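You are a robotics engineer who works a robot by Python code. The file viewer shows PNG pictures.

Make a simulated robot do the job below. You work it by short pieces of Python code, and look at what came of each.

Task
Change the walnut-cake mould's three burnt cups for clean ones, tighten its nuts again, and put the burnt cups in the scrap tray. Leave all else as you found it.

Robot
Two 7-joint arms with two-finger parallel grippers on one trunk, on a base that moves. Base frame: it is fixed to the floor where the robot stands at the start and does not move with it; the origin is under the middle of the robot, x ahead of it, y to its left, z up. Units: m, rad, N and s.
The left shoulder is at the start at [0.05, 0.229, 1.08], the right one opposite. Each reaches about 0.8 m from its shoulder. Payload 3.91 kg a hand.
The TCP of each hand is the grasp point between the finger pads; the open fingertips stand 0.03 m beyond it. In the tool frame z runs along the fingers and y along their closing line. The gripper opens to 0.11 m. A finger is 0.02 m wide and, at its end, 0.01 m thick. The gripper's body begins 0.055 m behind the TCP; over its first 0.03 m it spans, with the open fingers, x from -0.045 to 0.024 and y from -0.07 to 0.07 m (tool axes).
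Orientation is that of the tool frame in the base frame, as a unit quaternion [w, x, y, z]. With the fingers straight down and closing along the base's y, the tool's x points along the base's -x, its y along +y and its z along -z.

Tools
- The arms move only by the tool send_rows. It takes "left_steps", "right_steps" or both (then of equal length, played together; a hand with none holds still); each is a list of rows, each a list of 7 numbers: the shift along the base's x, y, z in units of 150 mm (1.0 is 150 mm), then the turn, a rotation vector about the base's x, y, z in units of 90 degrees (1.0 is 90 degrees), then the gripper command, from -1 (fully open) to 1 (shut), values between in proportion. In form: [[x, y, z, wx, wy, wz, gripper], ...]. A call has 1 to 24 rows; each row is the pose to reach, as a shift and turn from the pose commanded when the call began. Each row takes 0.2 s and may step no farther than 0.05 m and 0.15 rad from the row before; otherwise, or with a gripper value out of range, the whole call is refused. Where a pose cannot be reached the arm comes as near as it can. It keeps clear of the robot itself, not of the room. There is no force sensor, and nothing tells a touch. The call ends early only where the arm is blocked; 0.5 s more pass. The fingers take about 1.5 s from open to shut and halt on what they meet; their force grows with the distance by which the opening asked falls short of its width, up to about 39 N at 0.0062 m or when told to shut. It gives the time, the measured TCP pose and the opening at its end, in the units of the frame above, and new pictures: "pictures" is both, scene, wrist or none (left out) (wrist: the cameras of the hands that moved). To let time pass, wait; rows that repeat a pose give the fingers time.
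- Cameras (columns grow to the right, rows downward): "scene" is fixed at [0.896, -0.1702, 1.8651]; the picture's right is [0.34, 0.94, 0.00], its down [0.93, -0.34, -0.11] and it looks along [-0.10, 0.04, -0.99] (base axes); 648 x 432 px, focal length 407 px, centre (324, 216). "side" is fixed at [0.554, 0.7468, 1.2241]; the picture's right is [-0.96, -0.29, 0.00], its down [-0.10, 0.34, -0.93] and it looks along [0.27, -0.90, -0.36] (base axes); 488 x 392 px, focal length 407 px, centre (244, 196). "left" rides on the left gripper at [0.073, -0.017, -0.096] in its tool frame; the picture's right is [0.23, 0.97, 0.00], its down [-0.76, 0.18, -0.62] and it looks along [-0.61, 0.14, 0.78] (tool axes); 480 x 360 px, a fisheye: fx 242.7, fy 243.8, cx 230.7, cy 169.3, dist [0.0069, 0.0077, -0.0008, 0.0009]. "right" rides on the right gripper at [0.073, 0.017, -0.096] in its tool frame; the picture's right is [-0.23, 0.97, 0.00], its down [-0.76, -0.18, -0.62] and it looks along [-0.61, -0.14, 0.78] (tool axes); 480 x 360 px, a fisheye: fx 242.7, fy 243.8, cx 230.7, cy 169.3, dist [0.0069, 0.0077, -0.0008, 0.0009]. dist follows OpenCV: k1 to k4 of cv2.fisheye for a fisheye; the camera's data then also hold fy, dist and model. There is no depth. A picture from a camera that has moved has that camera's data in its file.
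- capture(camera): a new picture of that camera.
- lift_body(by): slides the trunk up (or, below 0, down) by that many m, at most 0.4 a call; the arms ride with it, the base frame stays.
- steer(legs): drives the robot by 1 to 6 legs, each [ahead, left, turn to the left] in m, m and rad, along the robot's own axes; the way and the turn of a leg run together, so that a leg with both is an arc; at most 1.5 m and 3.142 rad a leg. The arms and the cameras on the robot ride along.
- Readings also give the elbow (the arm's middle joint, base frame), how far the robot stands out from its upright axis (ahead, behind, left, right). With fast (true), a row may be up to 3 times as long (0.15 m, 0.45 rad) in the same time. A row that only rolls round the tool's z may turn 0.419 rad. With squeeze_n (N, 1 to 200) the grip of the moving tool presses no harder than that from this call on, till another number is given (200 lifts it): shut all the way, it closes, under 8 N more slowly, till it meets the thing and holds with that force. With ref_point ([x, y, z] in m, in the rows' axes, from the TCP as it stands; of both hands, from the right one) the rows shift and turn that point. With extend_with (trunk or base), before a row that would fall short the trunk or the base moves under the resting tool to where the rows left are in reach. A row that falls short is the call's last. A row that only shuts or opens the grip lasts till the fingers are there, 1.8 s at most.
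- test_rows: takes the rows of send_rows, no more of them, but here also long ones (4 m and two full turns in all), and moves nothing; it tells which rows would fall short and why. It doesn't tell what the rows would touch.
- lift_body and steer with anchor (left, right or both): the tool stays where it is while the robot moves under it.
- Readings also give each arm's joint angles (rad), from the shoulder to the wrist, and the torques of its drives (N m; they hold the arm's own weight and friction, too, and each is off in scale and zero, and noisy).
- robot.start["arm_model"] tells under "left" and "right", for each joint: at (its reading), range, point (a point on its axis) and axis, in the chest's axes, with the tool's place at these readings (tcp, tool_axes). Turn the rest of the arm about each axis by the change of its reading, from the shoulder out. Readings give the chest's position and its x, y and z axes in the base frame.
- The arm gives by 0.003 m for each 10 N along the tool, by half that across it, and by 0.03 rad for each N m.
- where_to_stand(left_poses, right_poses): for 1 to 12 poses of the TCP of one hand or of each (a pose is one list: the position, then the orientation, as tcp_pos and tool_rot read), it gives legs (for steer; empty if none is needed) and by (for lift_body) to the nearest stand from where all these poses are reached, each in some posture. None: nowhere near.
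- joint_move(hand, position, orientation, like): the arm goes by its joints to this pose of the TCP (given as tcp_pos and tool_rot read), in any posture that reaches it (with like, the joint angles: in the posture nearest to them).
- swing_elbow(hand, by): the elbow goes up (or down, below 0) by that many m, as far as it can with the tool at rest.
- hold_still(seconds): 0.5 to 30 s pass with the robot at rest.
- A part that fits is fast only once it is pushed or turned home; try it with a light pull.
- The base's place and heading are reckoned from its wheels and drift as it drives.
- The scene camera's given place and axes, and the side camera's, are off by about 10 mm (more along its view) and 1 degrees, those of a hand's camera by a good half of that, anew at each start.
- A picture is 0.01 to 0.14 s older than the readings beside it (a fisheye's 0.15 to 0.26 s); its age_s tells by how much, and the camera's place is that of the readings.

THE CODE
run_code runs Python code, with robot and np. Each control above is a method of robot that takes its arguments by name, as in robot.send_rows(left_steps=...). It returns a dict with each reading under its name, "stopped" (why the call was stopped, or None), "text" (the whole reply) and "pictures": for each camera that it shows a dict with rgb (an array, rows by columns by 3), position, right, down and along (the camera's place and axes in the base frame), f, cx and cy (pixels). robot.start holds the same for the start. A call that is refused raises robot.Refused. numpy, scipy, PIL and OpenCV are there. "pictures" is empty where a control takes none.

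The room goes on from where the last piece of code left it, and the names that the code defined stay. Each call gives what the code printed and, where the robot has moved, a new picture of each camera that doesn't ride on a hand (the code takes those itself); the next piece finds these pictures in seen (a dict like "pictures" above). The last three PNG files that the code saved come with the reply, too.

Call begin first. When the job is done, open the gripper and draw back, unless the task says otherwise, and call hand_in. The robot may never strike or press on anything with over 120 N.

Request:
begin()

```text
The code runs in /workdir/runs/start0.
clock: 0.0
left_tcp_pos: [0.4781, 0.0504, 1.0418]
left_tool_rot: [0.0, 0.0, 1.0, 0.0]
left_width: 0.1101
left_joint angles: [1.836, 0.319, -1.459, 1.422, -1.346, 1.796, -1.997]
left_joint torques: [14.89, 1.39, 6.96, -1.76, -0.08, 0.04, -0.13]
left_elbow: [0.3403, 0.3066, 1.1597]
right_tcp_pos: [0.4085, -0.4093, 1.072]
right_tool_rot: [0.001, 0.0, 1.0, 0.001]
right_width: 0.1101
right_joint angles: [1.998, 1.236, -1.515, 1.66, -1.375, 2.011, -2.67]
right_joint torques: [7.09, -4.81, 6.47, -1.68, -0.05, -0.03, -0.04]
right_elbow: [0.1588, -0.5148, 1.1319]
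trunk travel left (down, up): [-0.3, 0.203]
robot x, y, heading: [0.0022, -0.0011, -0.005]
stands out: [0.523, 0.295, 0.371, 0.574]
chest position: [-0.0001, -0.0002, 1.0801]
chest axes: [[1.0, 0.0, 0.0], [0.0, 1.0, 0.0], [0.0, 0.0, 1.0]]
at 0 s; pictures: scene, side
```

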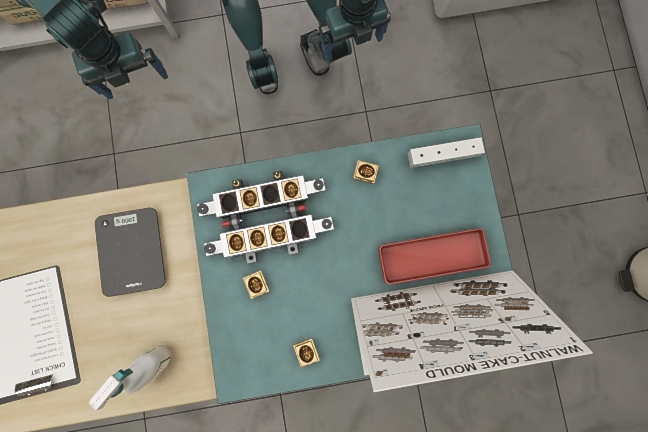

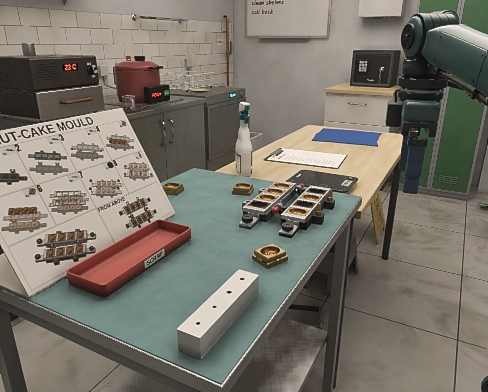

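```python
from PIL import Image
import cv2, os
print(robot.start.keys())
for k,v in robot.start.items():
    if k not in('pictures','text'): print(k, v)
P=robot.start['pictures']
for k,v in P.items():
    print(k,{a:b for a,b in v.items() if a!='rgb'})
def crop(rgb,box,s,name):
    im=Image.fromarray(rgb).crop(box)
    im=im.resize((int(im.width*s),int(im.height*s)),Image.BICUBIC); im.save(name)
crop(P['scene']['rgb'],(180,140,400,320),5,'a.png')
im=Image.fromarray(P['scene']['rgb']).crop((340,260,600,400)).rotate(180).resize((1300,700),Image.BICUBIC); im.save('b.png')
crop(P['side']['rgb'],(0,100,360,370),3.5,'c.png')
```

```text
dict_keys(['stopped', 'text', 'clock', 'left_tcp_pos', 'left_tool_rot', 'left_width', 'left_joint angles', 'left_joint torques', 'left_elbow', 'right_tcp_pos', 'right_tool_rot', 'right_width', 'right_joint angles', 'right_joint torques', 'right_elbow', 'trunk travel left (down, up)', 'robot x, y, heading', 'stands out', 'chest position', 'chest axes', 'pictures', 'arm_model'])
stopped None
clock 0.0
left_tcp_pos [0.4781, 0.0504, 1.0418]
left_tool_rot [0.0, 0.0, 1.0, 0.0]
left_width 0.1101
left_joint angles [1.836, 0.319, -1.459, 1.422, -1.346, 1.796, -1.997]
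left_joint torques [14.89, 1.39, 6.96, -1.76, -0.08, 0.04, -0.13]
left_elbow [0.3403, 0.3066, 1.1597]
right_tcp_pos [0.4085, -0.4093, 1.072]
right_tool_rot [0.001, 0.0, 1.0, 0.001]
right_width 0.1101
right_joint angles [1.998, 1.236, -1.515, 1.66, -1.375, 2.011, -2.67]
right_joint torques [7.09, -4.81, 6.47, -1.68, -0.05, -0.03, -0.04]
right_elbow [0.1588, -0.5148, 1.1319]
trunk travel left (down, up) [-0.3, 0.203]
robot x, y, heading [0.0022, -0.0011, -0.005]
stands out [0.523, 0.295, 0.371, 0.574]
chest position [-0.0001, -0.0002, 1.0801]
chest axes [[1.0, 0.0, 0.0], [0.0, 1.0, 0.0], [0.0, 0.0, 1.0]]
arm_model {'left': {'at': [1.83521, 0.31852, -1.45927, 1.42209, -1.346, 1.79612, -1.99683], 'range': [[-1.15192, 2.96706], [-0.40143, 2.56563], [-2.56563, 2.56563], [0.03491, 2.51327], [-2.86234, 2.86234], [-2.00713, 2.00713], [-3.00197, 3.00197]], 'point': [[0.05, 0.1646, 0.0], [0.05, 0.229, 0.0], [0.1352, 0.2581, 0.0231], [0.3396, 0.3072, 0.0807], [0.3957, 0.2311, 0.1066], [0.4782, 0.0501, 0.1522], [0.4782, 0.0501, 0.0972]], 'axis': [[0.0, -1.0, 0.0], [-0.2614, 0.0, 0.9652], [-0.9167, -0.3132, -0.2483], [0.2935, -0.1057, -0.9501], [-0.4042, 0.8869, -0.2235], [0.9099, 0.4148, 0.0003], [-0.0004, 0.0, 1.0]], 'slides': [False, False, False, False, False, False, False], 'tcp': [0.4783, 0.0501, -0.0378], 'tool_axes': [[-1.0, -0.0016, -0.0004], [-0.0016, 1.0, 0.0], [0.0004, 0.0, -1.0]]}, 'right': {'at': [1.9977, 1.23569, -1.51582, 1.66016, -1.37567, 2.00992, -2.6707], 'range': [[-1.15192, 2.96706], [-0.40143, 2.56563], [-2.56563, 2.56563], [0.03491, 2.51327], [-2.86234, 2.86234], [-2.00713, 2.00713], [-3.00197, 3.00197]], 'point': [[0.05, -0.1646, 0.0], [0.05, -0.229, 0.0], [0.0778, -0.3168, 0.0127], [0.1595, -0.5152, 0.051], [0.2443, -0.4939, 0.0955], [0.4086, -0.41, 0.1825],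 [0.4087, -0.4099, 0.1275]], 'axis': [[0.0, -1.0, 0.0], [0.414, 0.0, -0.9103], [0.2994, -0.9443, 0.1362], [-0.4606, -0.0181, 0.8874], [0.8055, 0.4114, 0.4265], [-0.455, 0.8905, 0.0004], [0.0011, 0.001, -1.0]], 'slides': [False, False, False, False, False, False, False], 'tcp': [0.4089, -0.4098, -0.0075], 'tool_axes': [[-1.0, -0.0014, -0.0011], [-0.0014, 1.0, 0.001], [0.0011, 0.001, -1.0]]}}
scene {'position': array([ 0.896 , -0.1702,  1.8651]), 'right': array([0.3423, 0.9396, 0.    ]), 'down': array([ 0.9342, -0.3404, -0.1065]), 'along': array([-0.1001,  0.0365, -0.9943]), 'f': 407.4, 'cx': 324.0, 'cy': 216.0, 'age_s': 0.1}
right {'position': array([ 0.3366, -0.3929,  1.1681]), 'right': array([0.2256, 0.9743, 0.001 ]), 'down': array([ 0.7615, -0.177 ,  0.6235]), 'along': array([ 0.6077, -0.1399, -0.7818]), 'f': 242.7, 'cx': 230.7, 'cy': 169.3, 'fy': 243.8, 'dist': array([ 0.0069,  0.0077, -0.0008,  0.0009]), 'model': 'fisheye', 'age_s': 0.244}
left {'position': array([0.4056, 0.032 , 1.1388]), 'right': array([-2.274e-01,  9.738e-01,  9.000e-04]), 'down': array([0.7612, 0.1773, 0.6239]), 'along': array([ 0.6074,  0.1426, -0.7815]), 'f': 242.7, 'cx': 230.7, 'cy': 169.3, 'fy': 243.8, 'dist': array([ 0.0069,  0.0077, -0.0008,  0.0009]), 'model': 'fisheye', 'age_s': 0.191}
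side {'position': array([0.554 , 0.7468, 1.2241]), 'right': array([-0.958 , -0.2869,  0.    ]), 'down': array([-0.1019,  0.3404, -0.9348]), 'along': array([ 0.2682, -0.8955, -0.3553]), 'f': 407.3, 'cx': 244.0, 'cy': 196.0, 'age_s': 0.07}
at 0 s; pictures: a.png, b.png, c.png
```

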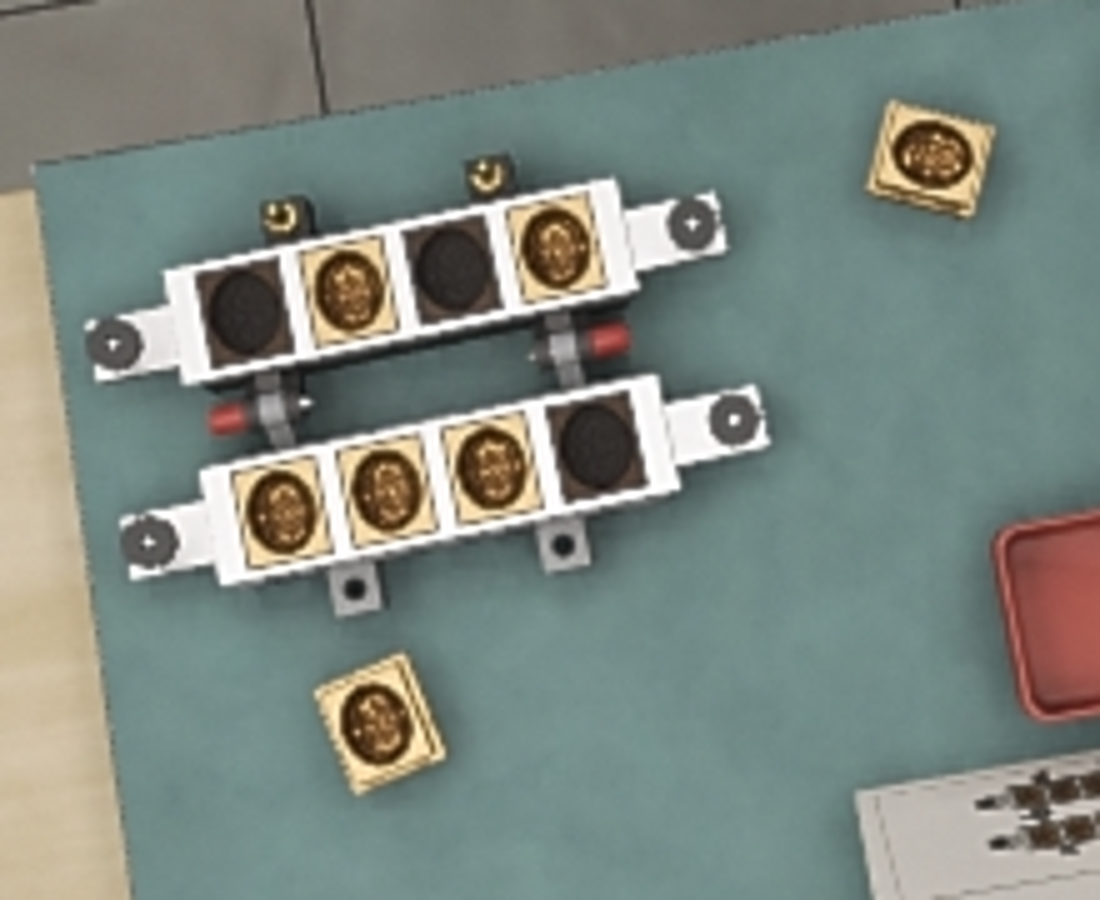

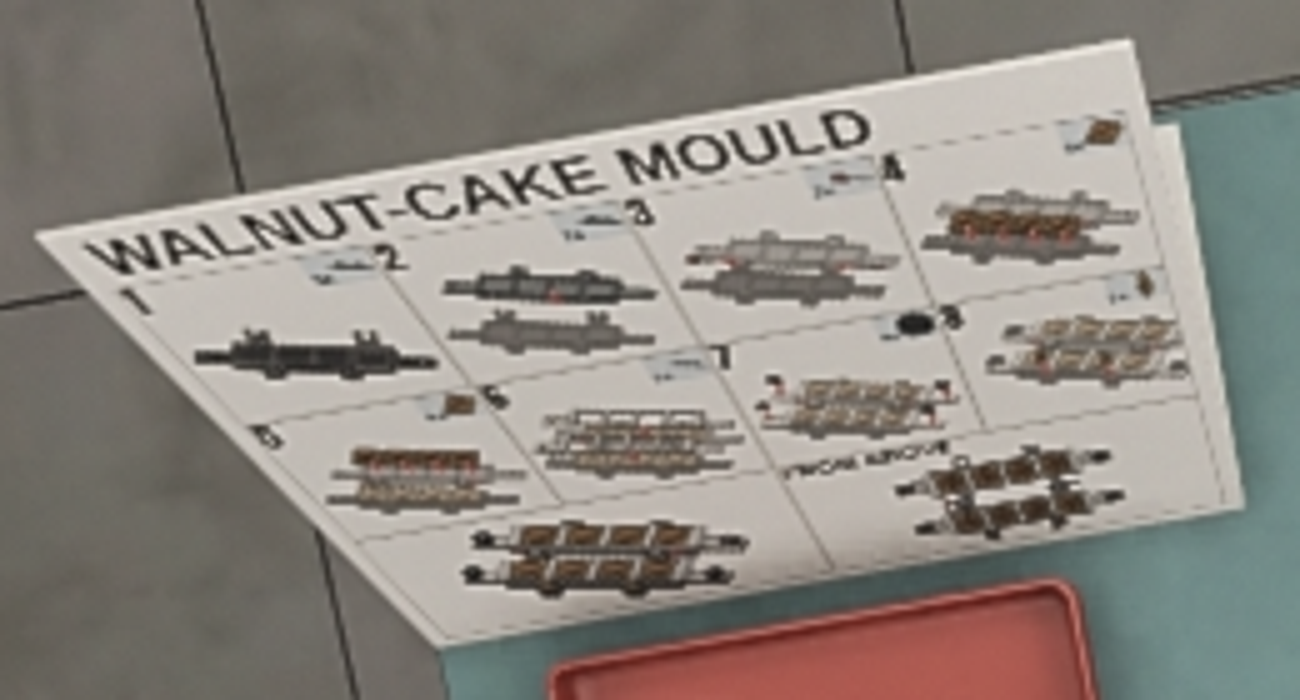

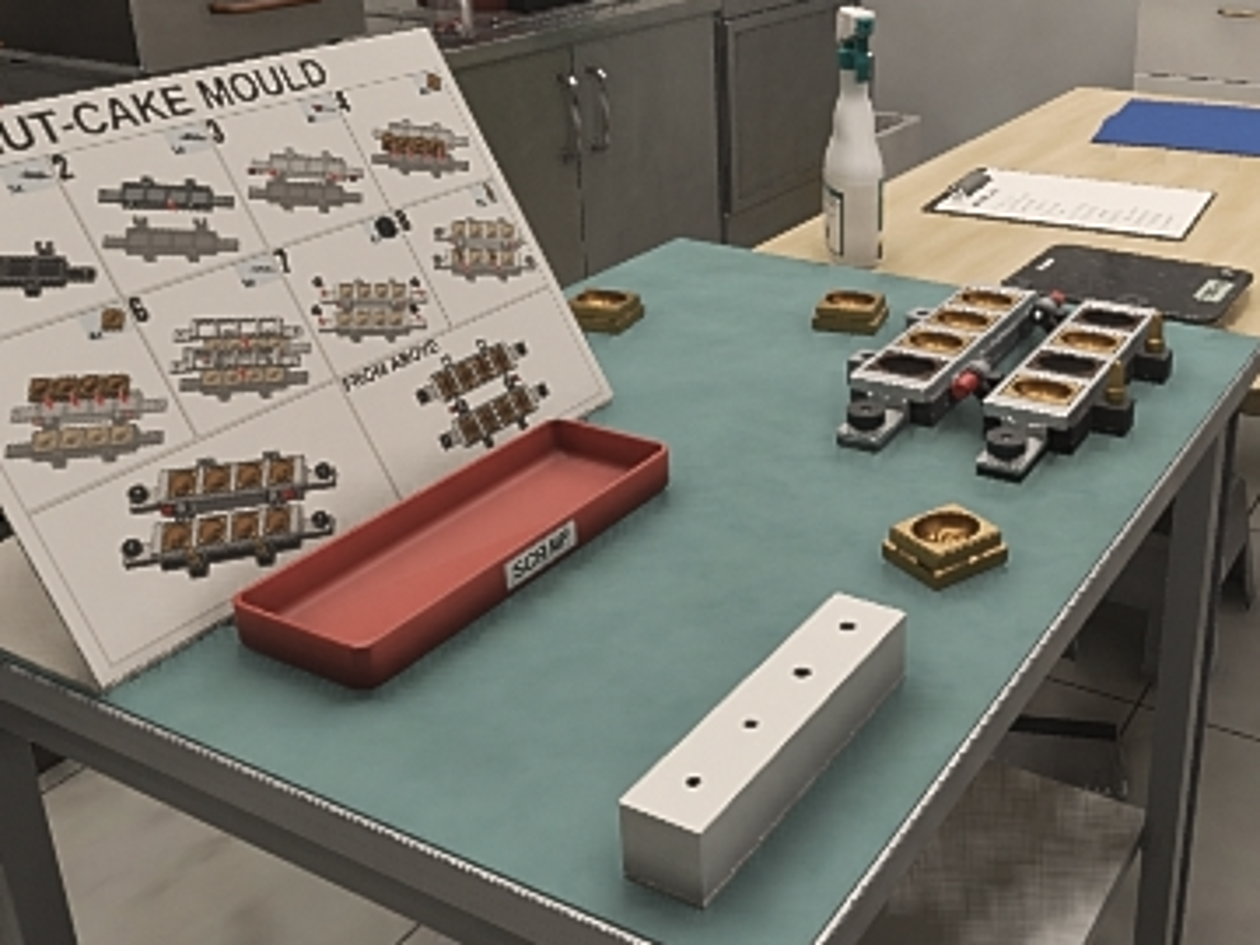

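```python
from scipy.spatial.transform import Rotation as Rot
import time
def ray(c,u,v):
    if c.get('model')=='fisheye':
        K=np.array([[c['f'],0,c['cx']],[0,c['fy'],c['cy']],[0,0,1.]])
        p=cv2.fisheye.undistortPoints(np.array([[[u,v]]],float),K,np.array(c['dist'],float))[0,0]
        x,y=p
    else:
        x=(u-c['cx'])/c['f']; y=(v-c['cy'])/c['f']
    d=x*np.array(c['right'])+y*np.array(c['down'])+np.array(c['along'])
    return np.array(c['position']),d/np.linalg.norm(d)
def proj(c,p):
    p=np.atleast_2d(np.array(p,float))-np.array(c['position'])
    x=p@np.array(c['right']); y=p@np.array(c['down']); z=p@np.array(c['along'])
    if c.get('model')=='fisheye':
        r=np.hypot(x,y); th=np.arctan2(r,z); k=c['dist']
        td=th*(1+k[0]*th**2+k[1]*th**4+k[2]*th**6+k[3]*th**8)
        s=td/np.maximum(r,1e-9)
        return np.stack([c['f']*x*s+c['cx'],c['fy']*y*s+c['cy']],1)
    return np.stack([c['f']*x/z+c['cx'],c['f']*y/z+c['cy']],1)
def onz(c,u,v,z):
    o,d=ray(c,u,v); return o+d*(z-o[2])/d[2]
def tri(obs):
    A=np.zeros((3,3));b=np.zeros(3)
    R=[ray(*o) for o in obs]
    for o,d in R:
        M=np.eye(3)-np.outer(d,d);A+=M;b+=M@o
    p=np.linalg.solve(A,b)
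    return p,[round(float(np.linalg.norm(np.cross(p-o,d))),4) for o,d in R]
np.set_printoptions(precision=4,suppress=True,linewidth=160)
S=P['scene'];D=P['side']
def sc(x,y): return (S,180+x/5,140+y/5)
def sd(x,y): return (D,x/3.5,100+y/3.5)
print('nut near L',tri([sc(692,222),sd(1007,437)]))
print('nut far L',tri([sc(734,419),sd(866,407)]))
print('cup1',tri([sc(932,154),sd(945,525)]))
print('cup2',tri([sc(375,722),sd(850,299)]))
print('cup3',tri([(S,306,353),sd(604,298)]))
print('hole1',tri([(S,421.5,155.5),sd(847,626)]))
print('hole4',tri([(S,473,147.5),sd(692,781)]))
print('table far right corner',tri([(S,217,403),sd(683,238)]))
Image.fromarray(P['left']['rgb']).resize((960,720)).save('a.png')
Image.fromarray(P['right']['rgb']).resize((960,720)).save('b.png')
```

```text
nut near L (array([ 0.7068, -0.1175,  0.8199]), [0.0013, 0.0013])
nut far L (array([ 0.8106, -0.1326,  0.8225]), [0.0019, 0.0019])
cup1 (array([0.7173, 0.013 , 0.8193]), [0.0002, 0.0002])
cup2 (array([ 0.8916, -0.357 ,  0.8191]), [0.0033, 0.0033])
cup3 (array([ 1.0933, -0.293 ,  0.8218]), [0.0045, 0.0045])
hole1 (array([0.7323, 0.1585, 0.8354]), [0.0015, 0.0015])
hole4 (array([0.759 , 0.2919, 0.8357]), [0.0024, 0.0024])
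table far right corner (array([ 1.1333, -0.5479,  0.7977]), [0.0075, 0.0075])
at 0 s; pictures: a.png, b.png
```

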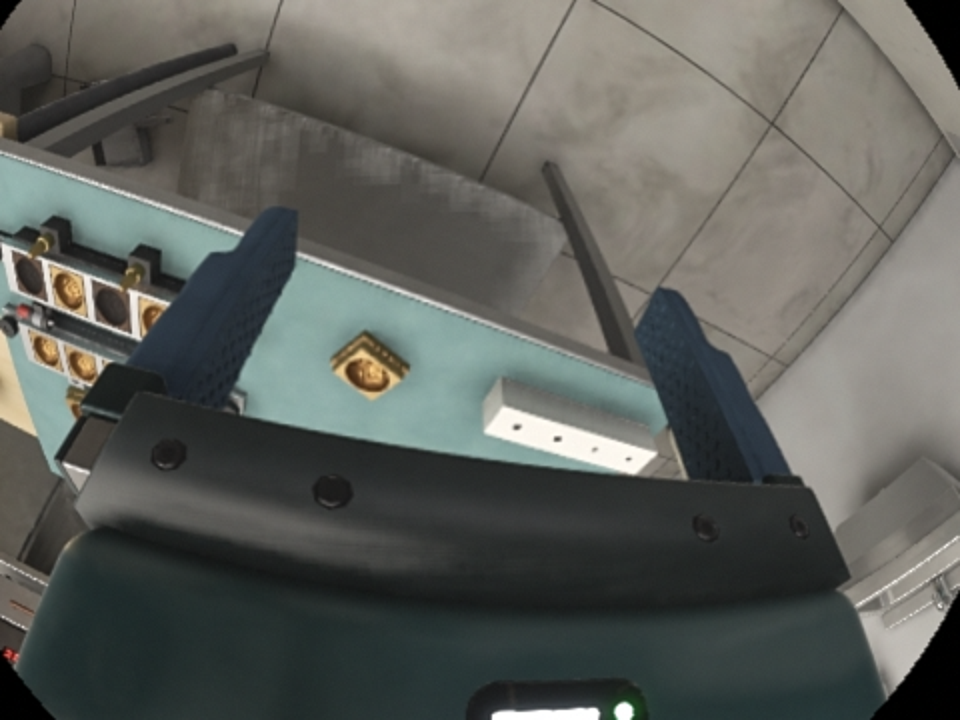

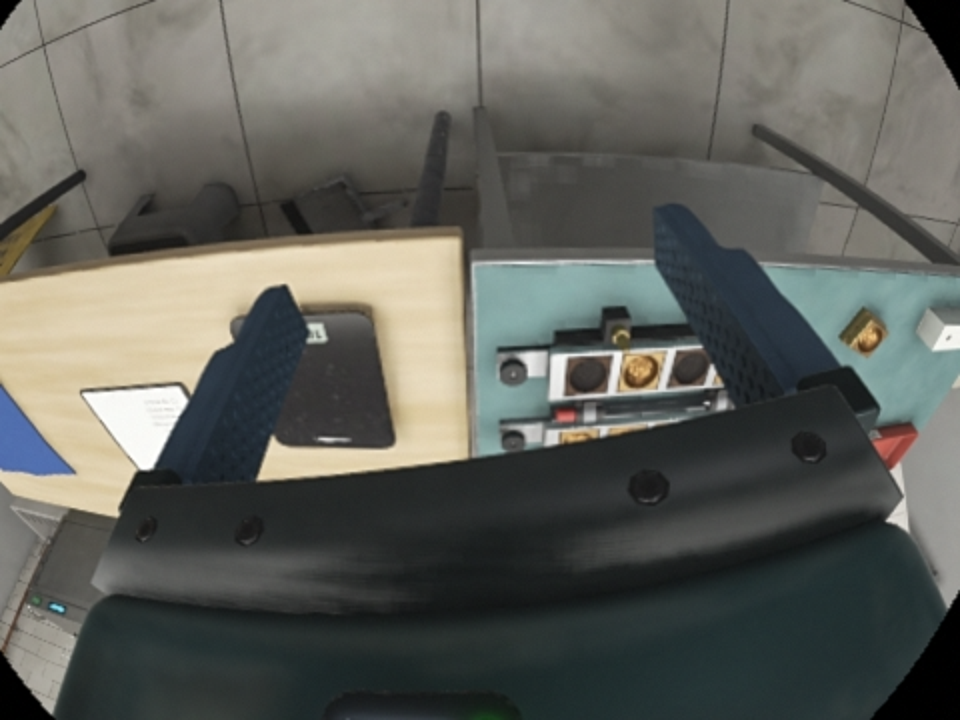

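```python
zt=0.798
for n,uv in dict(c1=(187,173),c2=(480,125),c3=(217,403),c4=(513,270)).items(): print(n,onz(S,*uv,zt))
a=onz(S,187,173,zt);b=onz(S,480,125,zt);e=(b-a)/np.linalg.norm(b-a);print(e,np.degrees(np.arctan2(-e[0],e[1])),'dist',a[0]*e[1]-a[1]*e[0])
nuts0={n:onz(*sc(*uv),0.821) for n,uv in dict(NR=(113,344),NL=(692,222),FR=(149,543),FL=(734,419)).items()}
print(nuts0)
print(np.linalg.norm(nuts0['NR']-nuts0['NL']),np.linalg.norm(nuts0['FR']-nuts0['FL']),np.linalg.norm(nuts0['NR']-nuts0['FR']))
d=nuts0['NL']-nuts0['NR'];print(np.degrees(np.arctan2(-d[0],d[1])))
for n,uv in dict(t1=(380,245),t2=(487,229),t3=(491,267),t4=(386,284)).items(): print(n,onz(S,*uv,0.822))
print('sheet top R',tri([(S,600-1131/5,400-41/5),sd(428,30)]))
print('sheet bottom R',tri([(S,600-1243/5,400-507/5),sd(611,400)]))
print('sheet bottom L',tri([(S,600-441/5,400-648/5),sd(102,688)]))
print('bottle',tri([(S,110,390),sd(855,10)]))
print([m for m in dir(robot) if not m.startswith('_')])
```

```text
c1 [ 0.5554 -0.4346  0.798 ]
c2 [0.7006 0.3491 0.798 ]
c3 [ 1.1403 -0.5451  0.798 ]
c4 [1.0891 0.2819 0.798 ]
[0.1822 0.9833 0.    ] -10.50048150223519 dist 0.625257304985702
{'NR': array([ 0.666, -0.42 ,  0.821]), 'NL': array([ 0.7083, -0.1173,  0.821 ]), 'FR': array([ 0.7697, -0.4348,  0.821 ]), 'FL': array([ 0.8123, -0.132 ,  0.821 ])}
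0.30571027253376193 0.3057516175350193 0.10474840193903401
-7.951707234284051
t1 [ 0.91  -0.023  0.822]
t2 [0.9657 0.2496 0.822 ]
t3 [1.0587 0.2222 0.822 ]
t4 [ 1.0072 -0.0438  0.822 ]
sheet top R (array([ 1.1572, -0.169 ,  1.0646]), [0.0046, 0.0046])
sheet bottom R (array([ 1.0115, -0.139 ,  0.8006]), [0.0024, 0.0024])
sheet bottom L (array([1.0879, 0.2756, 0.8057]), [0.0003, 0.0003])
bottle (array([ 0.9846, -0.6638,  1.0181]), [0.0089, 0.0089])
['Refused', 'start']
at 0 s; pictures: none, as the robot has not moved
```

```python
def Rdown(yaw=0,tilt=0):
    # yaw: heading of the hand; tilt>0 leans the fingers forward
    return Rot.from_euler('z',yaw)*Rot.from_euler('y',-tilt)*Rot.from_quat([0,1,0,0])
def wq(R): 
    q=R.as_quat(); return [float(q[3]),float(q[0]),float(q[1]),float(q[2])]
def fq(q): return Rot.from_quat([q[1],q[2],q[3],q[0]])
def pose(p,R): return [float(x) for x in p]+wq(R)
h=-0.14
r=robot.where_to_stand(right_poses=[pose(nuts0[k]+[0,0,0.02],Rdown(h)) for k in nuts0]); print(r['text'])
r=robot.where_to_stand(right_poses=[pose([1.093,-0.293,0.83],Rdown(h))]); print(r['text'])
r=robot.where_to_stand(right_poses=[pose([1.093,-0.293,0.83],Rdown(h,0.6))]); print(r['text'])
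r=robot.where_to_stand(right_poses=[pose(nuts0[k]+[0,0,0.02],Rdown(h)) for k in ('NR','FR')],left_poses=[pose(nuts0[k]+[0,0,0.02],Rdown(h)) for k in ('NL','FL')]); print(r['text'])
print(r.keys())
```

```text
legs: [[0.3, 0.0, 0.0]]
by: 0.0
legs: [[0.3, -0.225, 0.0], [0.0, 0.0, 1.047]]
by: 0.0
legs: [[0.375, 0.075, 0.0], [0.0, 0.0, 0.524]]
by: -0.1
legs: [[0.3, -0.225, 0.0]]
by: 0.0
dict_keys(['stopped', 'text', 'legs', 'by', 'pictures'])
at 0 s; pictures: scene, side
```

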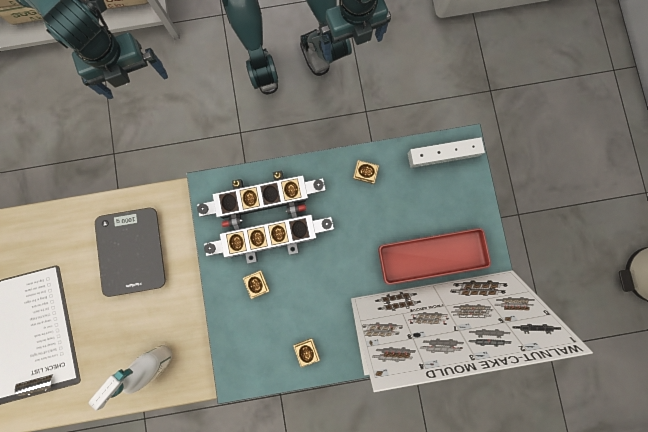

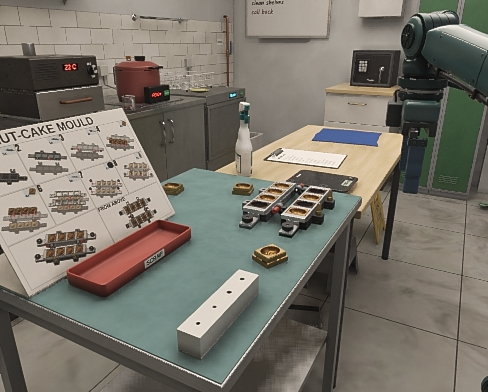

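```python
ST={'last':robot.start}
CMD={h:[np.array(robot.start[h+'_tcp_pos']),fq(robot.start[h+'_tool_rot'])] for h in('left','right')}
GR={'left':-1.0,'right':-1.0}
def upd(r,sync=False):
    if 'left_tcp_pos' in r and 'right_tcp_pos' in r: ST['last']=r
    else:
        d=dict(ST['last']); d.update(r); ST['last']=d
    if sync:
        for h in('left','right'):
            CMD[h]=[np.array(ST['last'][h+'_tcp_pos']),fq(ST['last'][h+'_tool_rot'])]
    return r
def gw(w): return float(np.clip(1-2*w/0.11,-1,1))
def show(r=None,hands=('left','right')):
    r=r or ST['last']
    for h in hands:
        if h+'_tcp_pos' in r:
            print(h,np.array(r[h+'_tcp_pos']),np.array(r[h+'_tool_rot']),'w',r[h+'_width'],'q',r[h+'_joint angles'],'tq',r[h+'_joint torques'])
    print('stopped',r['stopped'],'clock',r.get('clock'))
r=upd(robot.steer(legs=[[0.27,0,-0.16]]),True)
print(r['text'])
```

```text
clock: 2.1
left_tcp_pos: [0.7442, -0.0465, 1.0424]
left_tool_rot: [0.0, 0.079, 0.997, 0.001]
left_width: 0.1101
left_joint angles: [1.836, 0.318, -1.459, 1.422, -1.346, 1.796, -1.997]
left_joint torques: [15.11, 1.8, 7.0, -1.59, -0.07, 0.02, -0.14]
left_elbow: [0.6452, 0.2301, 1.1606]
right_tcp_pos: [0.6016, -0.4893, 1.0717]
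right_tool_rot: [0.001, 0.079, 0.997, 0.0]
right_width: 0.1101
right_joint angles: [1.998, 1.236, -1.515, 1.66, -1.375, 2.011, -2.67]
right_joint torques: [7.17, -4.37, 6.41, -1.58, -0.06, -0.05, -0.02]
right_elbow: [0.3386, -0.5565, 1.1303]
trunk travel left (down, up): [-0.3, 0.203]
robot x, y, heading: [0.2624, -0.021, -0.164]
stands out: [0.523, 0.295, 0.371, 0.574]
chest position: [0.2651, -0.0189, 1.0793]
chest axes: [[0.987, -0.1605, -0.0002], [0.1605, 0.987, -0.0001], [0.0002, 0.0, 1.0]]
at 2 s; pictures: scene, side
```

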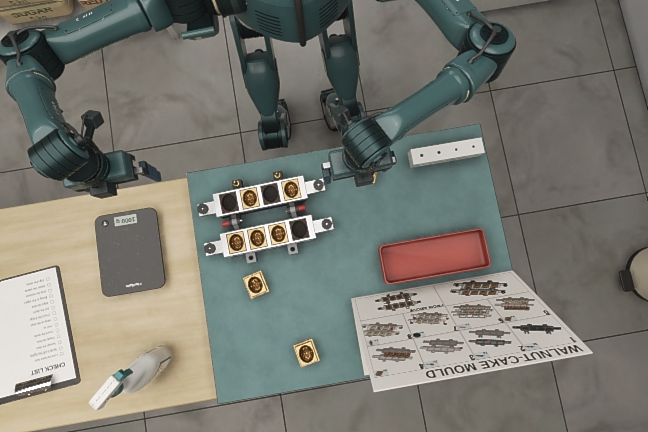

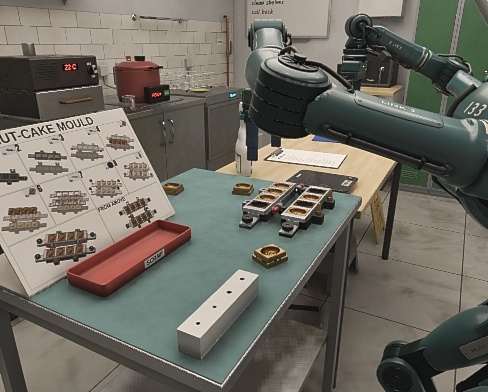

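```python
CAMP={'left':np.array([0.073,-0.017,-0.096]),'right':np.array([0.073,0.017,-0.096])}
def mkrows(hand,wps,step=0.04,astep=0.12,rollstep=0.35):
    p0,R0=CMD[hand]; pp,Rp=p0,R0; rows=[];poses=[]
    for p,R,g in wps:
        p=np.array(p,float); dv=(R*Rp.inv()).as_rotvec(); a=np.linalg.norm(dv)
        n=max(1,int(np.ceil(max(np.linalg.norm(p-pp)/step,a/astep)-1e-9)))
        for i in range(1,n+1):
            poses.append((pp+(p-pp)*i/n,Rot.from_rotvec(dv*i/n)*Rp,g))
        pp,Rp=p,R
    return poses
def torows(hand,poses):
    p0,R0=CMD[hand]
    return [[float(x) for x in list((p-p0)/0.15)+list((R*R0.inv()).as_rotvec()/(np.pi/2))+[g]] for p,R,g in poses]
def play(hand,poses,pictures='none',**kw):
    r=None
    for i in range(0,len(poses),24):
        ch=poses[i:i+24]
        a={hand+'_steps':torows(hand,ch)}; a.update(kw)
        if i+24>=len(poses) and pictures!='none': a['pictures']=pictures
        r=upd(robot.send_rows(**a))
        CMD[hand]=[ch[-1][0].copy(),ch[-1][1]]; GR[hand]=ch[-1][2]
        if r['stopped']:
            print('STOPPED',r['stopped']); print(r['text'])
            CMD[hand]=[np.array(r[hand+'_tcp_pos']),fq(r[hand+'_tool_rot'])]
            break
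    return r
def go(hand,p=None,R=None,g=None,step=0.04,astep=0.12,**kw):
    p=CMD[hand][0] if p is None else p; R=CMD[hand][1] if R is None else R; g=GR[hand] if g is None else g
    return play(hand,mkrows(hand,[(p,R,g)],step,astep),**kw)
def test(hand,wps):
    r=robot.test_rows(**{hand+'_steps':torows(hand,[(np.array(p),R,GR[hand]) for p,R in wps])}); print(r['text']); return r
def cap(cam):
    r=robot.capture(camera=cam); return r['pictures'][cam]
def big(c,name,s=2.5,box=None,rot=0):
    im=Image.fromarray(c['rgb'])
    if box: im=im.crop(box)
    im=im.resize((int(im.width*s),int(im.height*s)),Image.BICUBIC)
    if rot: im=im.rotate(rot,expand=True)
    im.save(name)
def rect(c,o,ex,ey,w,h,res,name=None):
    # image of plane: o = centre, ex right, ey down
    nx,ny=int(w/res),int(h/res)
    X,Y=np.meshgrid((np.arange(nx)-nx/2+.5)*res,(np.arange(ny)-ny/2+.5)*res)
    pts=np.array(o)+X.reshape(-1,1)*np.array(ex)+Y.reshape(-1,1)*np.array(ey)
    uv=proj(c,pts).astype(np.float32)
    im=cv2.remap(np.ascontiguousarray(c['rgb']),uv[:,0].reshape(ny,nx),uv[:,1].reshape(ny,nx),cv2.INTER_CUBIC)
    if name: Image.fromarray(im).save(name)
    return im
R=Rdown(-0.18,0.62)
shc=np.array([1.122,0.053,0.935]); shn=np.array([-0.855,0.157,0.49]); shx=np.array([-0.181,-0.983,0]); shy=np.cross(shx,shn); print(shy)
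camp=shc+0.24*shn
p=camp-R.apply(CAMP['left']); print(p, p+R.apply([0,0,0.03]))
test('left',[(p,R)])
```

```text
[-0.4817  0.0887 -0.8689]
[1.0332 0.0868 1.0169] [1.0503 0.0837 0.9925]
every row is in reach
at 2 s; pictures: scene, side
```

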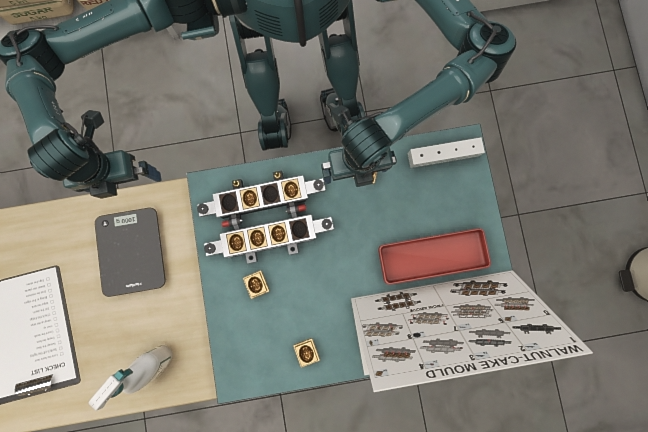

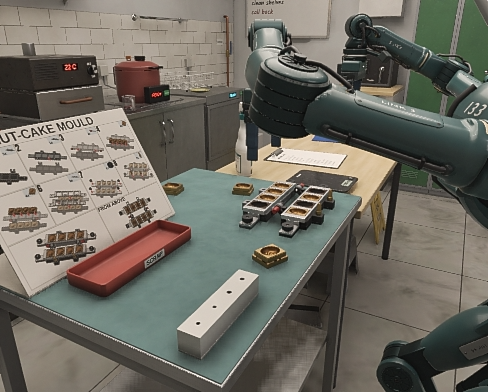

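```python
r=go('left',p,R); show(hands=['left'])
c=cap('left'); big(c,'a.png',2.5,rot=180)
rect(c,shc,shx,shy,0.46,0.34,0.00033,'b.png');
```

```text
left [1.033  0.0845 1.0164] [ 0.304  0.086  0.949 -0.027] w 0.1101 q [1.705, 0.337, -1.508, 0.686, -1.784, 1.152, -2.78] tq [18.38, 1.09, 5.0, -0.19, -0.36, -0.51, -0.08]
stopped None clock 4.4
at 4 s; pictures: scene, side, a.png, b.png
```

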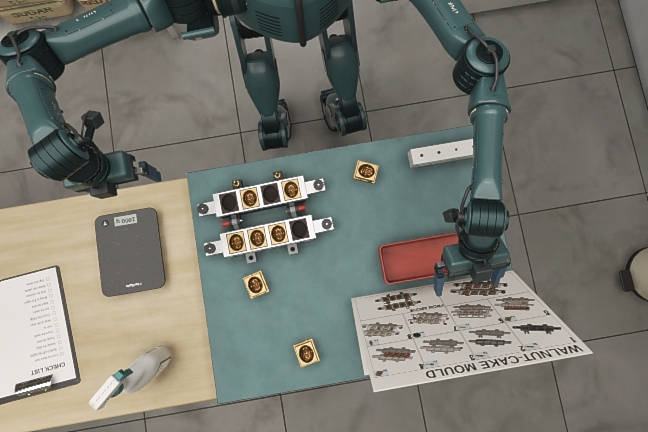

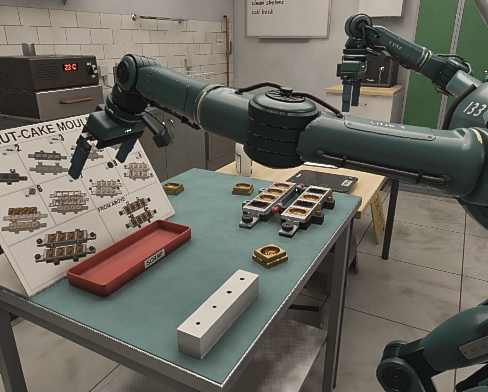

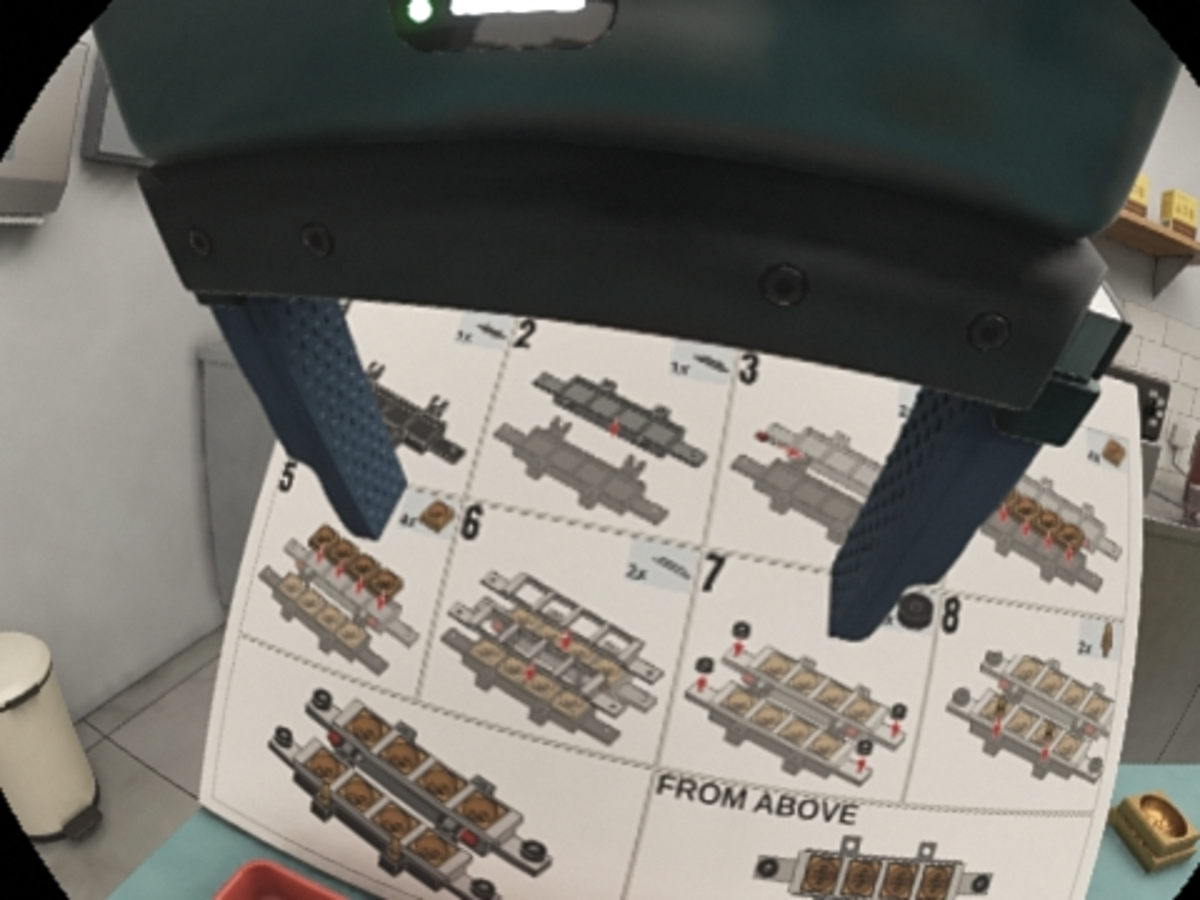

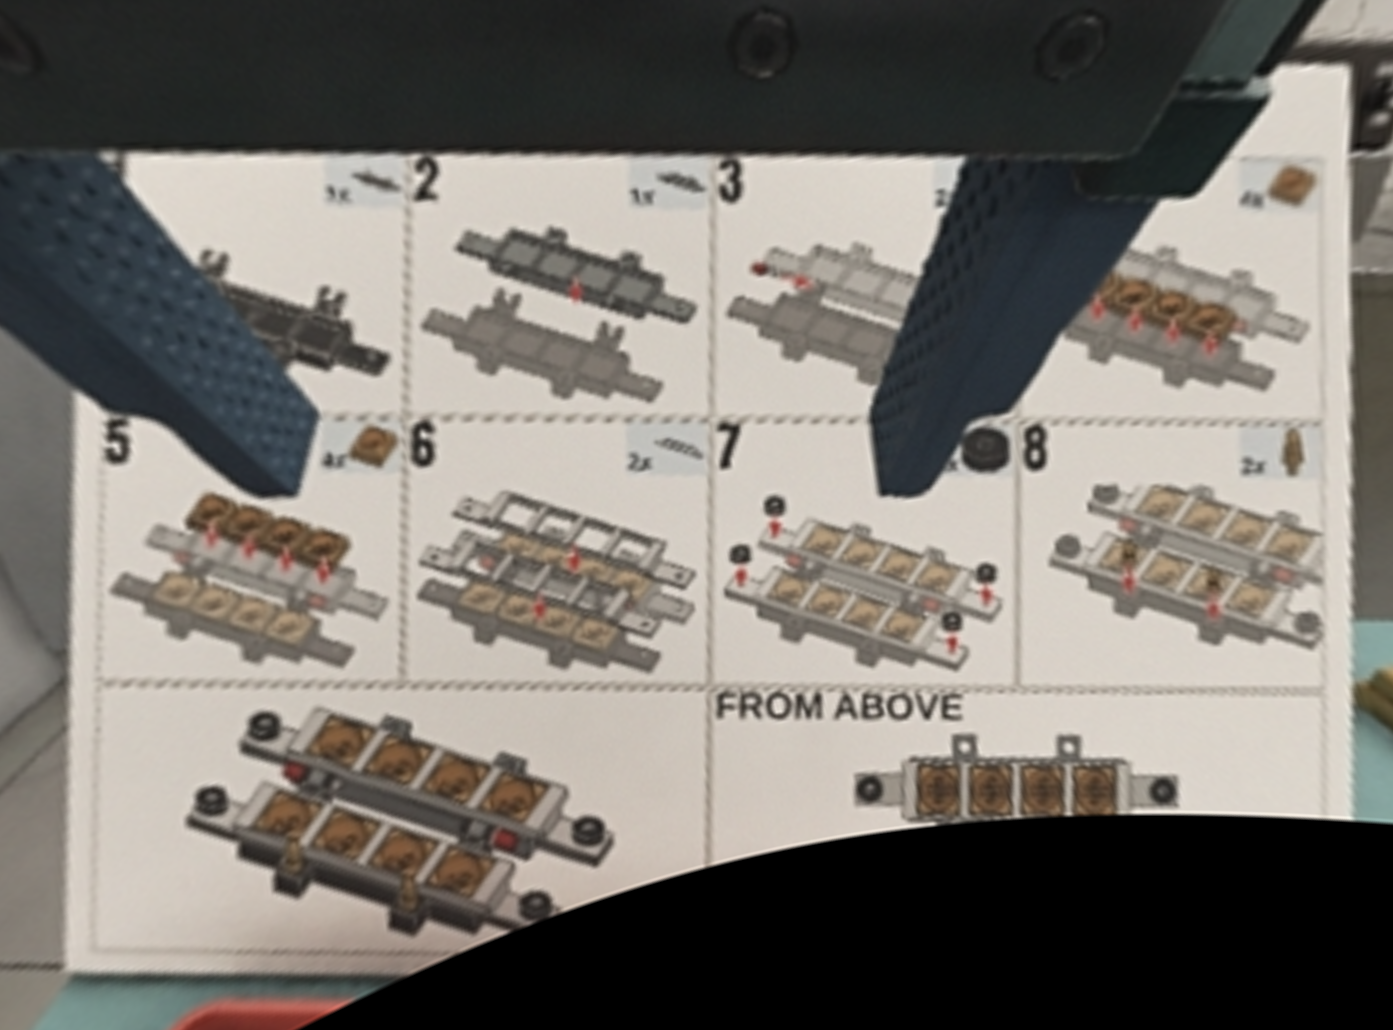

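```python
VIEWS=[]
def snap(hand,tag=''):
    r=robot.capture(camera=hand); c=dict(r['pictures'][hand])
    L=ST['last']
    src=r if hand+'_tcp_pos' in r else L
    c['tcp']=np.array(src[hand+'_tcp_pos']); c['rot']=np.array(src[hand+'_tool_rot']); c['hand']=hand; c['tag']=tag; c['width']=src[hand+'_width']
    c['cmd']=(CMD[hand][0].copy(),CMD[hand][1])
    VIEWS.append(c); c['id']=len(VIEWS)-1
    return c
r=go('left',[0.85,0.10,1.03],Rdown(-0.14,0.2))
r=go('left',[0.75,0.0,0.93],Rdown(-0.14,0.0))
r=go('right',[0.72,-0.34,0.93],Rdown(-0.14,0.0))
show()
c=snap('left'); big(c,'a.png',2.5,rot=180)
c=snap('right'); big(c,'b.png',2.5,rot=180)
print(robot.capture(camera='right').keys())
```

```text
left [ 0.7497 -0.0004  0.9279] [ 0.003  0.07   0.998 -0.001] w 0.1101 q [1.665, 0.501, -1.571, 1.632, -1.489, 1.609, -1.986] tq [14.91, 0.3, 7.46, -1.38, -0.01, 0.11, -0.16]
right [ 0.7212 -0.3421  0.93  ] [0.    0.072 0.997 0.   ] w 0.1101 q [1.717, 0.813, -1.646, 1.592, -1.468, 1.6, -2.384] tq [10.15, -0.62, 7.42, -1.05, -0.12, -0.11, 0.01]
stopped None clock 8.9
dict_keys(['stopped', 'text', 'taken', 'pictures'])
at 9 s; pictures: scene, side, a.png, b.png
```

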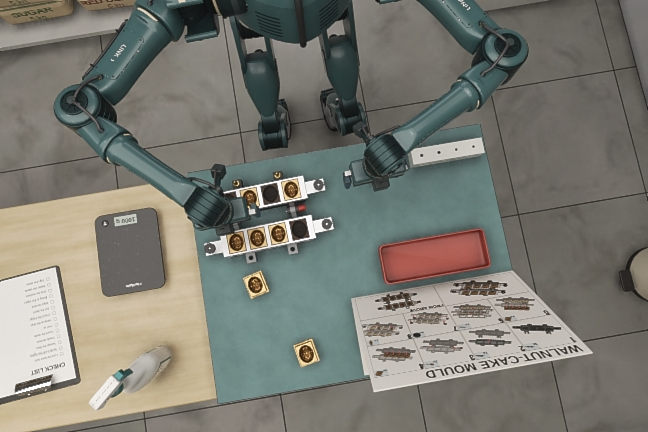

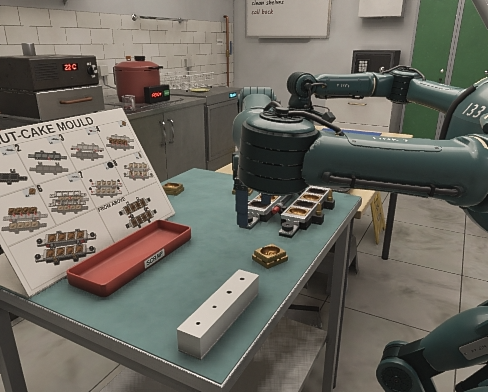

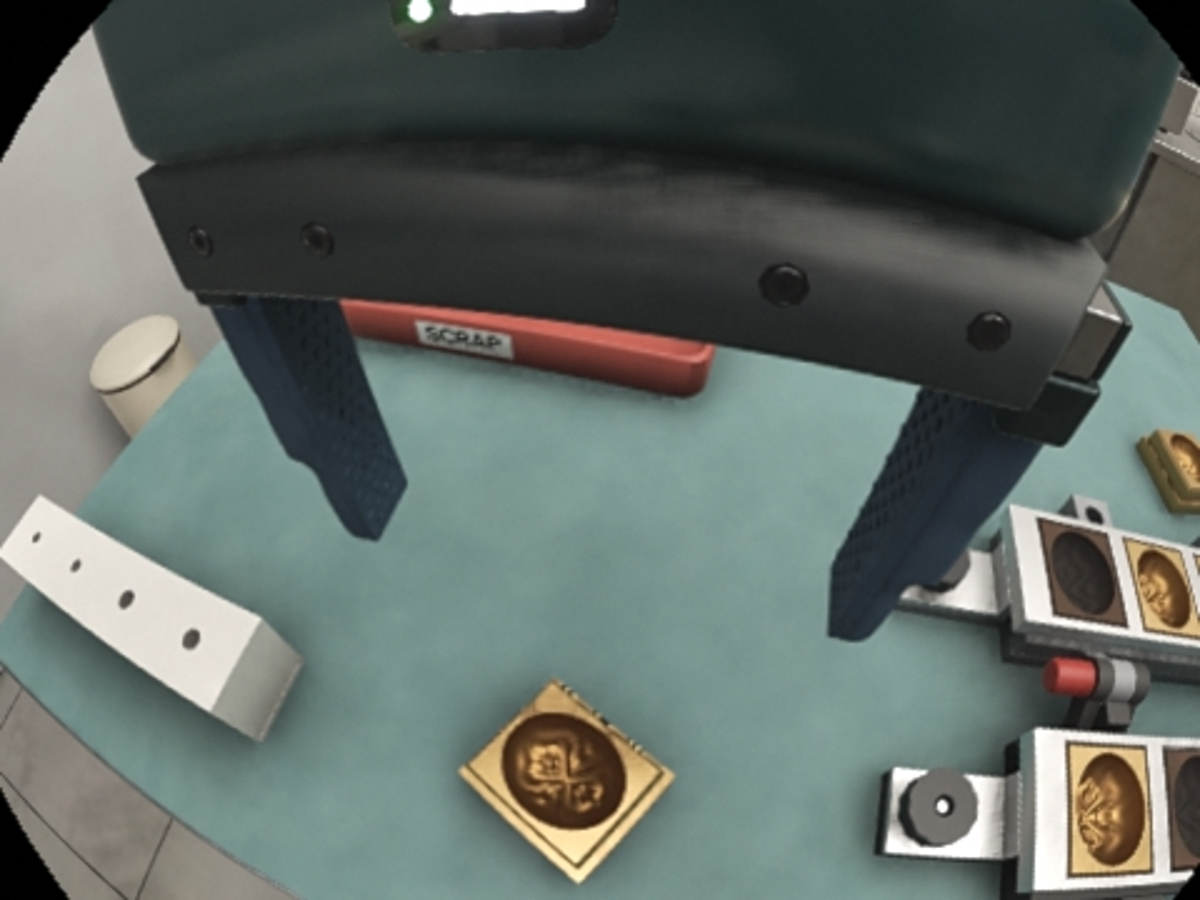

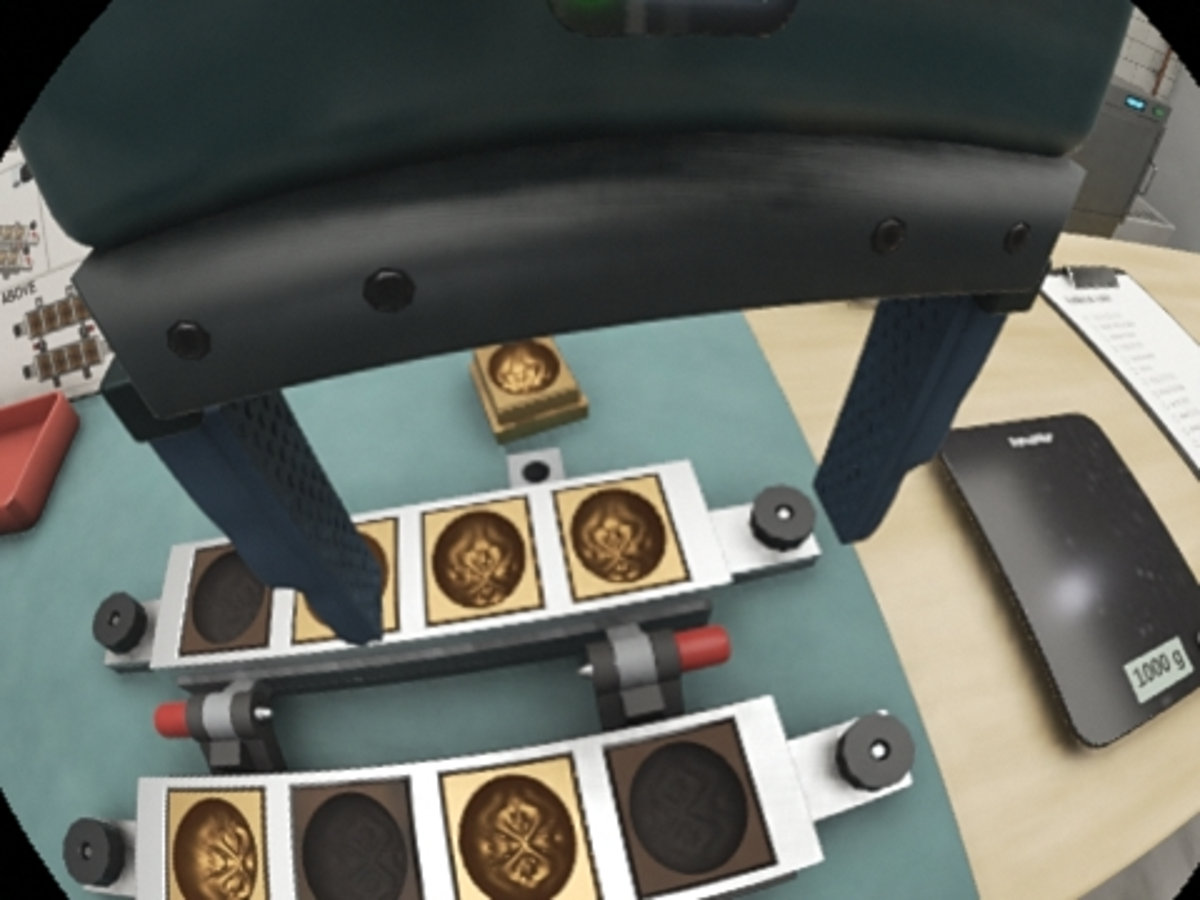

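```python
AM=robot.start['arm_model']
def fk(hand,q,chest=None,full=False):
    m=AM[hand]; R=np.eye(3); t=np.zeros(3); pts=[]
    for i in range(7):
        ax=np.array(m['axis'][i]); ax=ax/np.linalg.norm(ax); pt=np.array(m['point'][i])
        pts.append(R@pt+t)
        Ri=Rot.from_rotvec(ax*(q[i]-m['at'][i])).as_matrix()
        t=R@(pt-Ri@pt)+t; R=R@Ri
    p=R@np.array(m['tcp'])+t; A=R@np.array(m['tool_axes']).T
    L=chest or ST['last']; C=np.array(L['chest axes']).T; c0=np.array(L['chest position'])
    if full: return C@p+c0, Rot.from_matrix(C@A), [C@x+c0 for x in pts]
    return C@p+c0, Rot.from_matrix(C@A)
for hd in('left','right'):
    p_,R_=fk(hd,ST['last'][hd+'_joint angles']); print(p_,ST['last'][hd+'_tcp_pos'],wq(R_))
print(ST['last']['text'])
# left hand looks at the mould from its left end, low
R=Rdown(-0.14-1.2,0.5)
p=np.array([0.745,-0.075,0.875])
print('cam',p+R.apply(CAMP['left']))
test('left',[([0.745,-0.02,0.93],R),(p,R)])
```

```text
[ 0.751  -0.0001  0.9276] [0.7497, -0.0004, 0.9279] [0.0020860691007062717, 0.06909628513787892, 0.9976077927064003, -0.00020887152994136432]
[ 0.7224 -0.3416  0.9298] [0.7212, -0.3421, 0.93] [-0.000579643557326981, 0.07108086851707426, 0.9974701956622595, 0.0006187969769769871]
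clock: 8.9
left_tcp_pos: [0.7497, -0.0004, 0.9279]
left_tool_rot: [0.003, 0.07, 0.998, -0.001]
left_width: 0.1101
left_joint angles: [1.665, 0.501, -1.571, 1.632, -1.489, 1.609, -1.986]
left_joint torques: [14.91, 0.3, 7.46, -1.38, -0.01, 0.11, -0.16]
left_elbow: [0.6471, 0.2824, 1.1034]
right_tcp_pos: [0.7212, -0.3421, 0.93]
right_tool_rot: [0.0, 0.072, 0.997, 0.0]
right_width: 0.1101
right_joint angles: [1.717, 0.813, -1.646, 1.592, -1.468, 1.6, -2.384]
right_joint torques: [10.15, -0.62, 7.42, -1.05, -0.12, -0.11, 0.01]
right_elbow: [0.4648, -0.5009, 1.1084]
right joints allow a turn about the tool's z of: [5.411, -0.524]
trunk travel left (down, up): [-0.3, 0.203]
robot x, y, heading: [0.2655, -0.0209, -0.166]
stands out: [0.551, 0.295, 0.419, 0.505]
chest position: [0.2652, -0.0197, 1.0773]
chest axes: [[0.987, -0.1607, 0.0001], [0.1607, 0.987, 0.0], [-0.0002, 0.0, 1.0]]
cam [0.7033 0.0283 0.9242]
left hand would fall short: row 1, 2 (row 1: joint 7 at its end (1 is at the shoulder); short by 0.003 m and 0.157 rad; another posture of the arm reaches the last pose; with extend_with the robot looks for a place from which the rows are in reach)
at 9 s; pictures: scene, side
```

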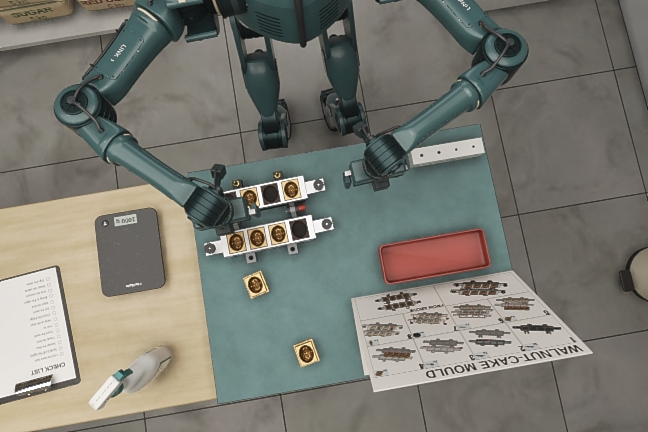

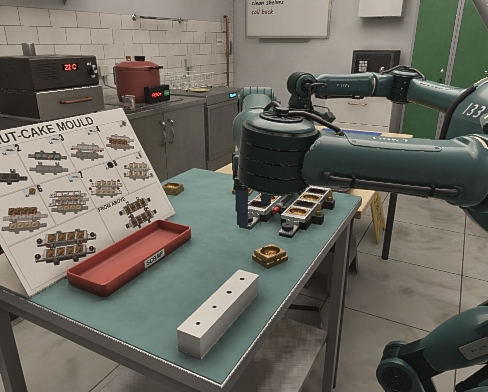

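```python
r=go('right',[0.58,-0.55,1.02],Rdown(-0.14,0))
R=Rdown(-0.14-0.85,0.55); p=np.array([0.75,-0.085,0.885])
t=test('left',[([0.745,-0.02,0.93],R),(p,R)])
if 'every row' in t['text']:
    go('left',[0.745,-0.02,0.93],R); go('left',p,R); show(hands=['left'])
    c=snap('left'); big(c,'a.png',4,box=(60,0,400,230),rot=180)
    R=Rdown(-0.14-0.3,0.7)
    go('left',[0.72,-0.14,0.92],R); go('left',[0.70,-0.15,0.885],R); show(hands=['left'])
    c=snap('left'); big(c,'b.png',4,box=(60,0,400,230),rot=180)
```

```text
every row is in reach
left [ 0.7498 -0.0855  0.8845] [ 0.238  0.458  0.847 -0.129] w 0.1101 q [1.473, 0.539, -1.559, 1.847, -1.937, 1.075, -2.592] tq [14.02, 0.83, 7.75, 0.2, -0.44, -0.29, -0.08]
stopped None clock 13.8
left [ 0.6999 -0.151   0.8844] [ 0.335  0.206  0.916 -0.074] w 0.1101 q [1.449, 0.211, -1.62, 1.916, -2.407, 1.457, -1.662] tq [12.62, 0.86, 7.33, 0.44, -0.69, -0.03, -0.12]
stopped None clock 16.0
at 16 s; pictures: scene, side, a.png, b.png
```

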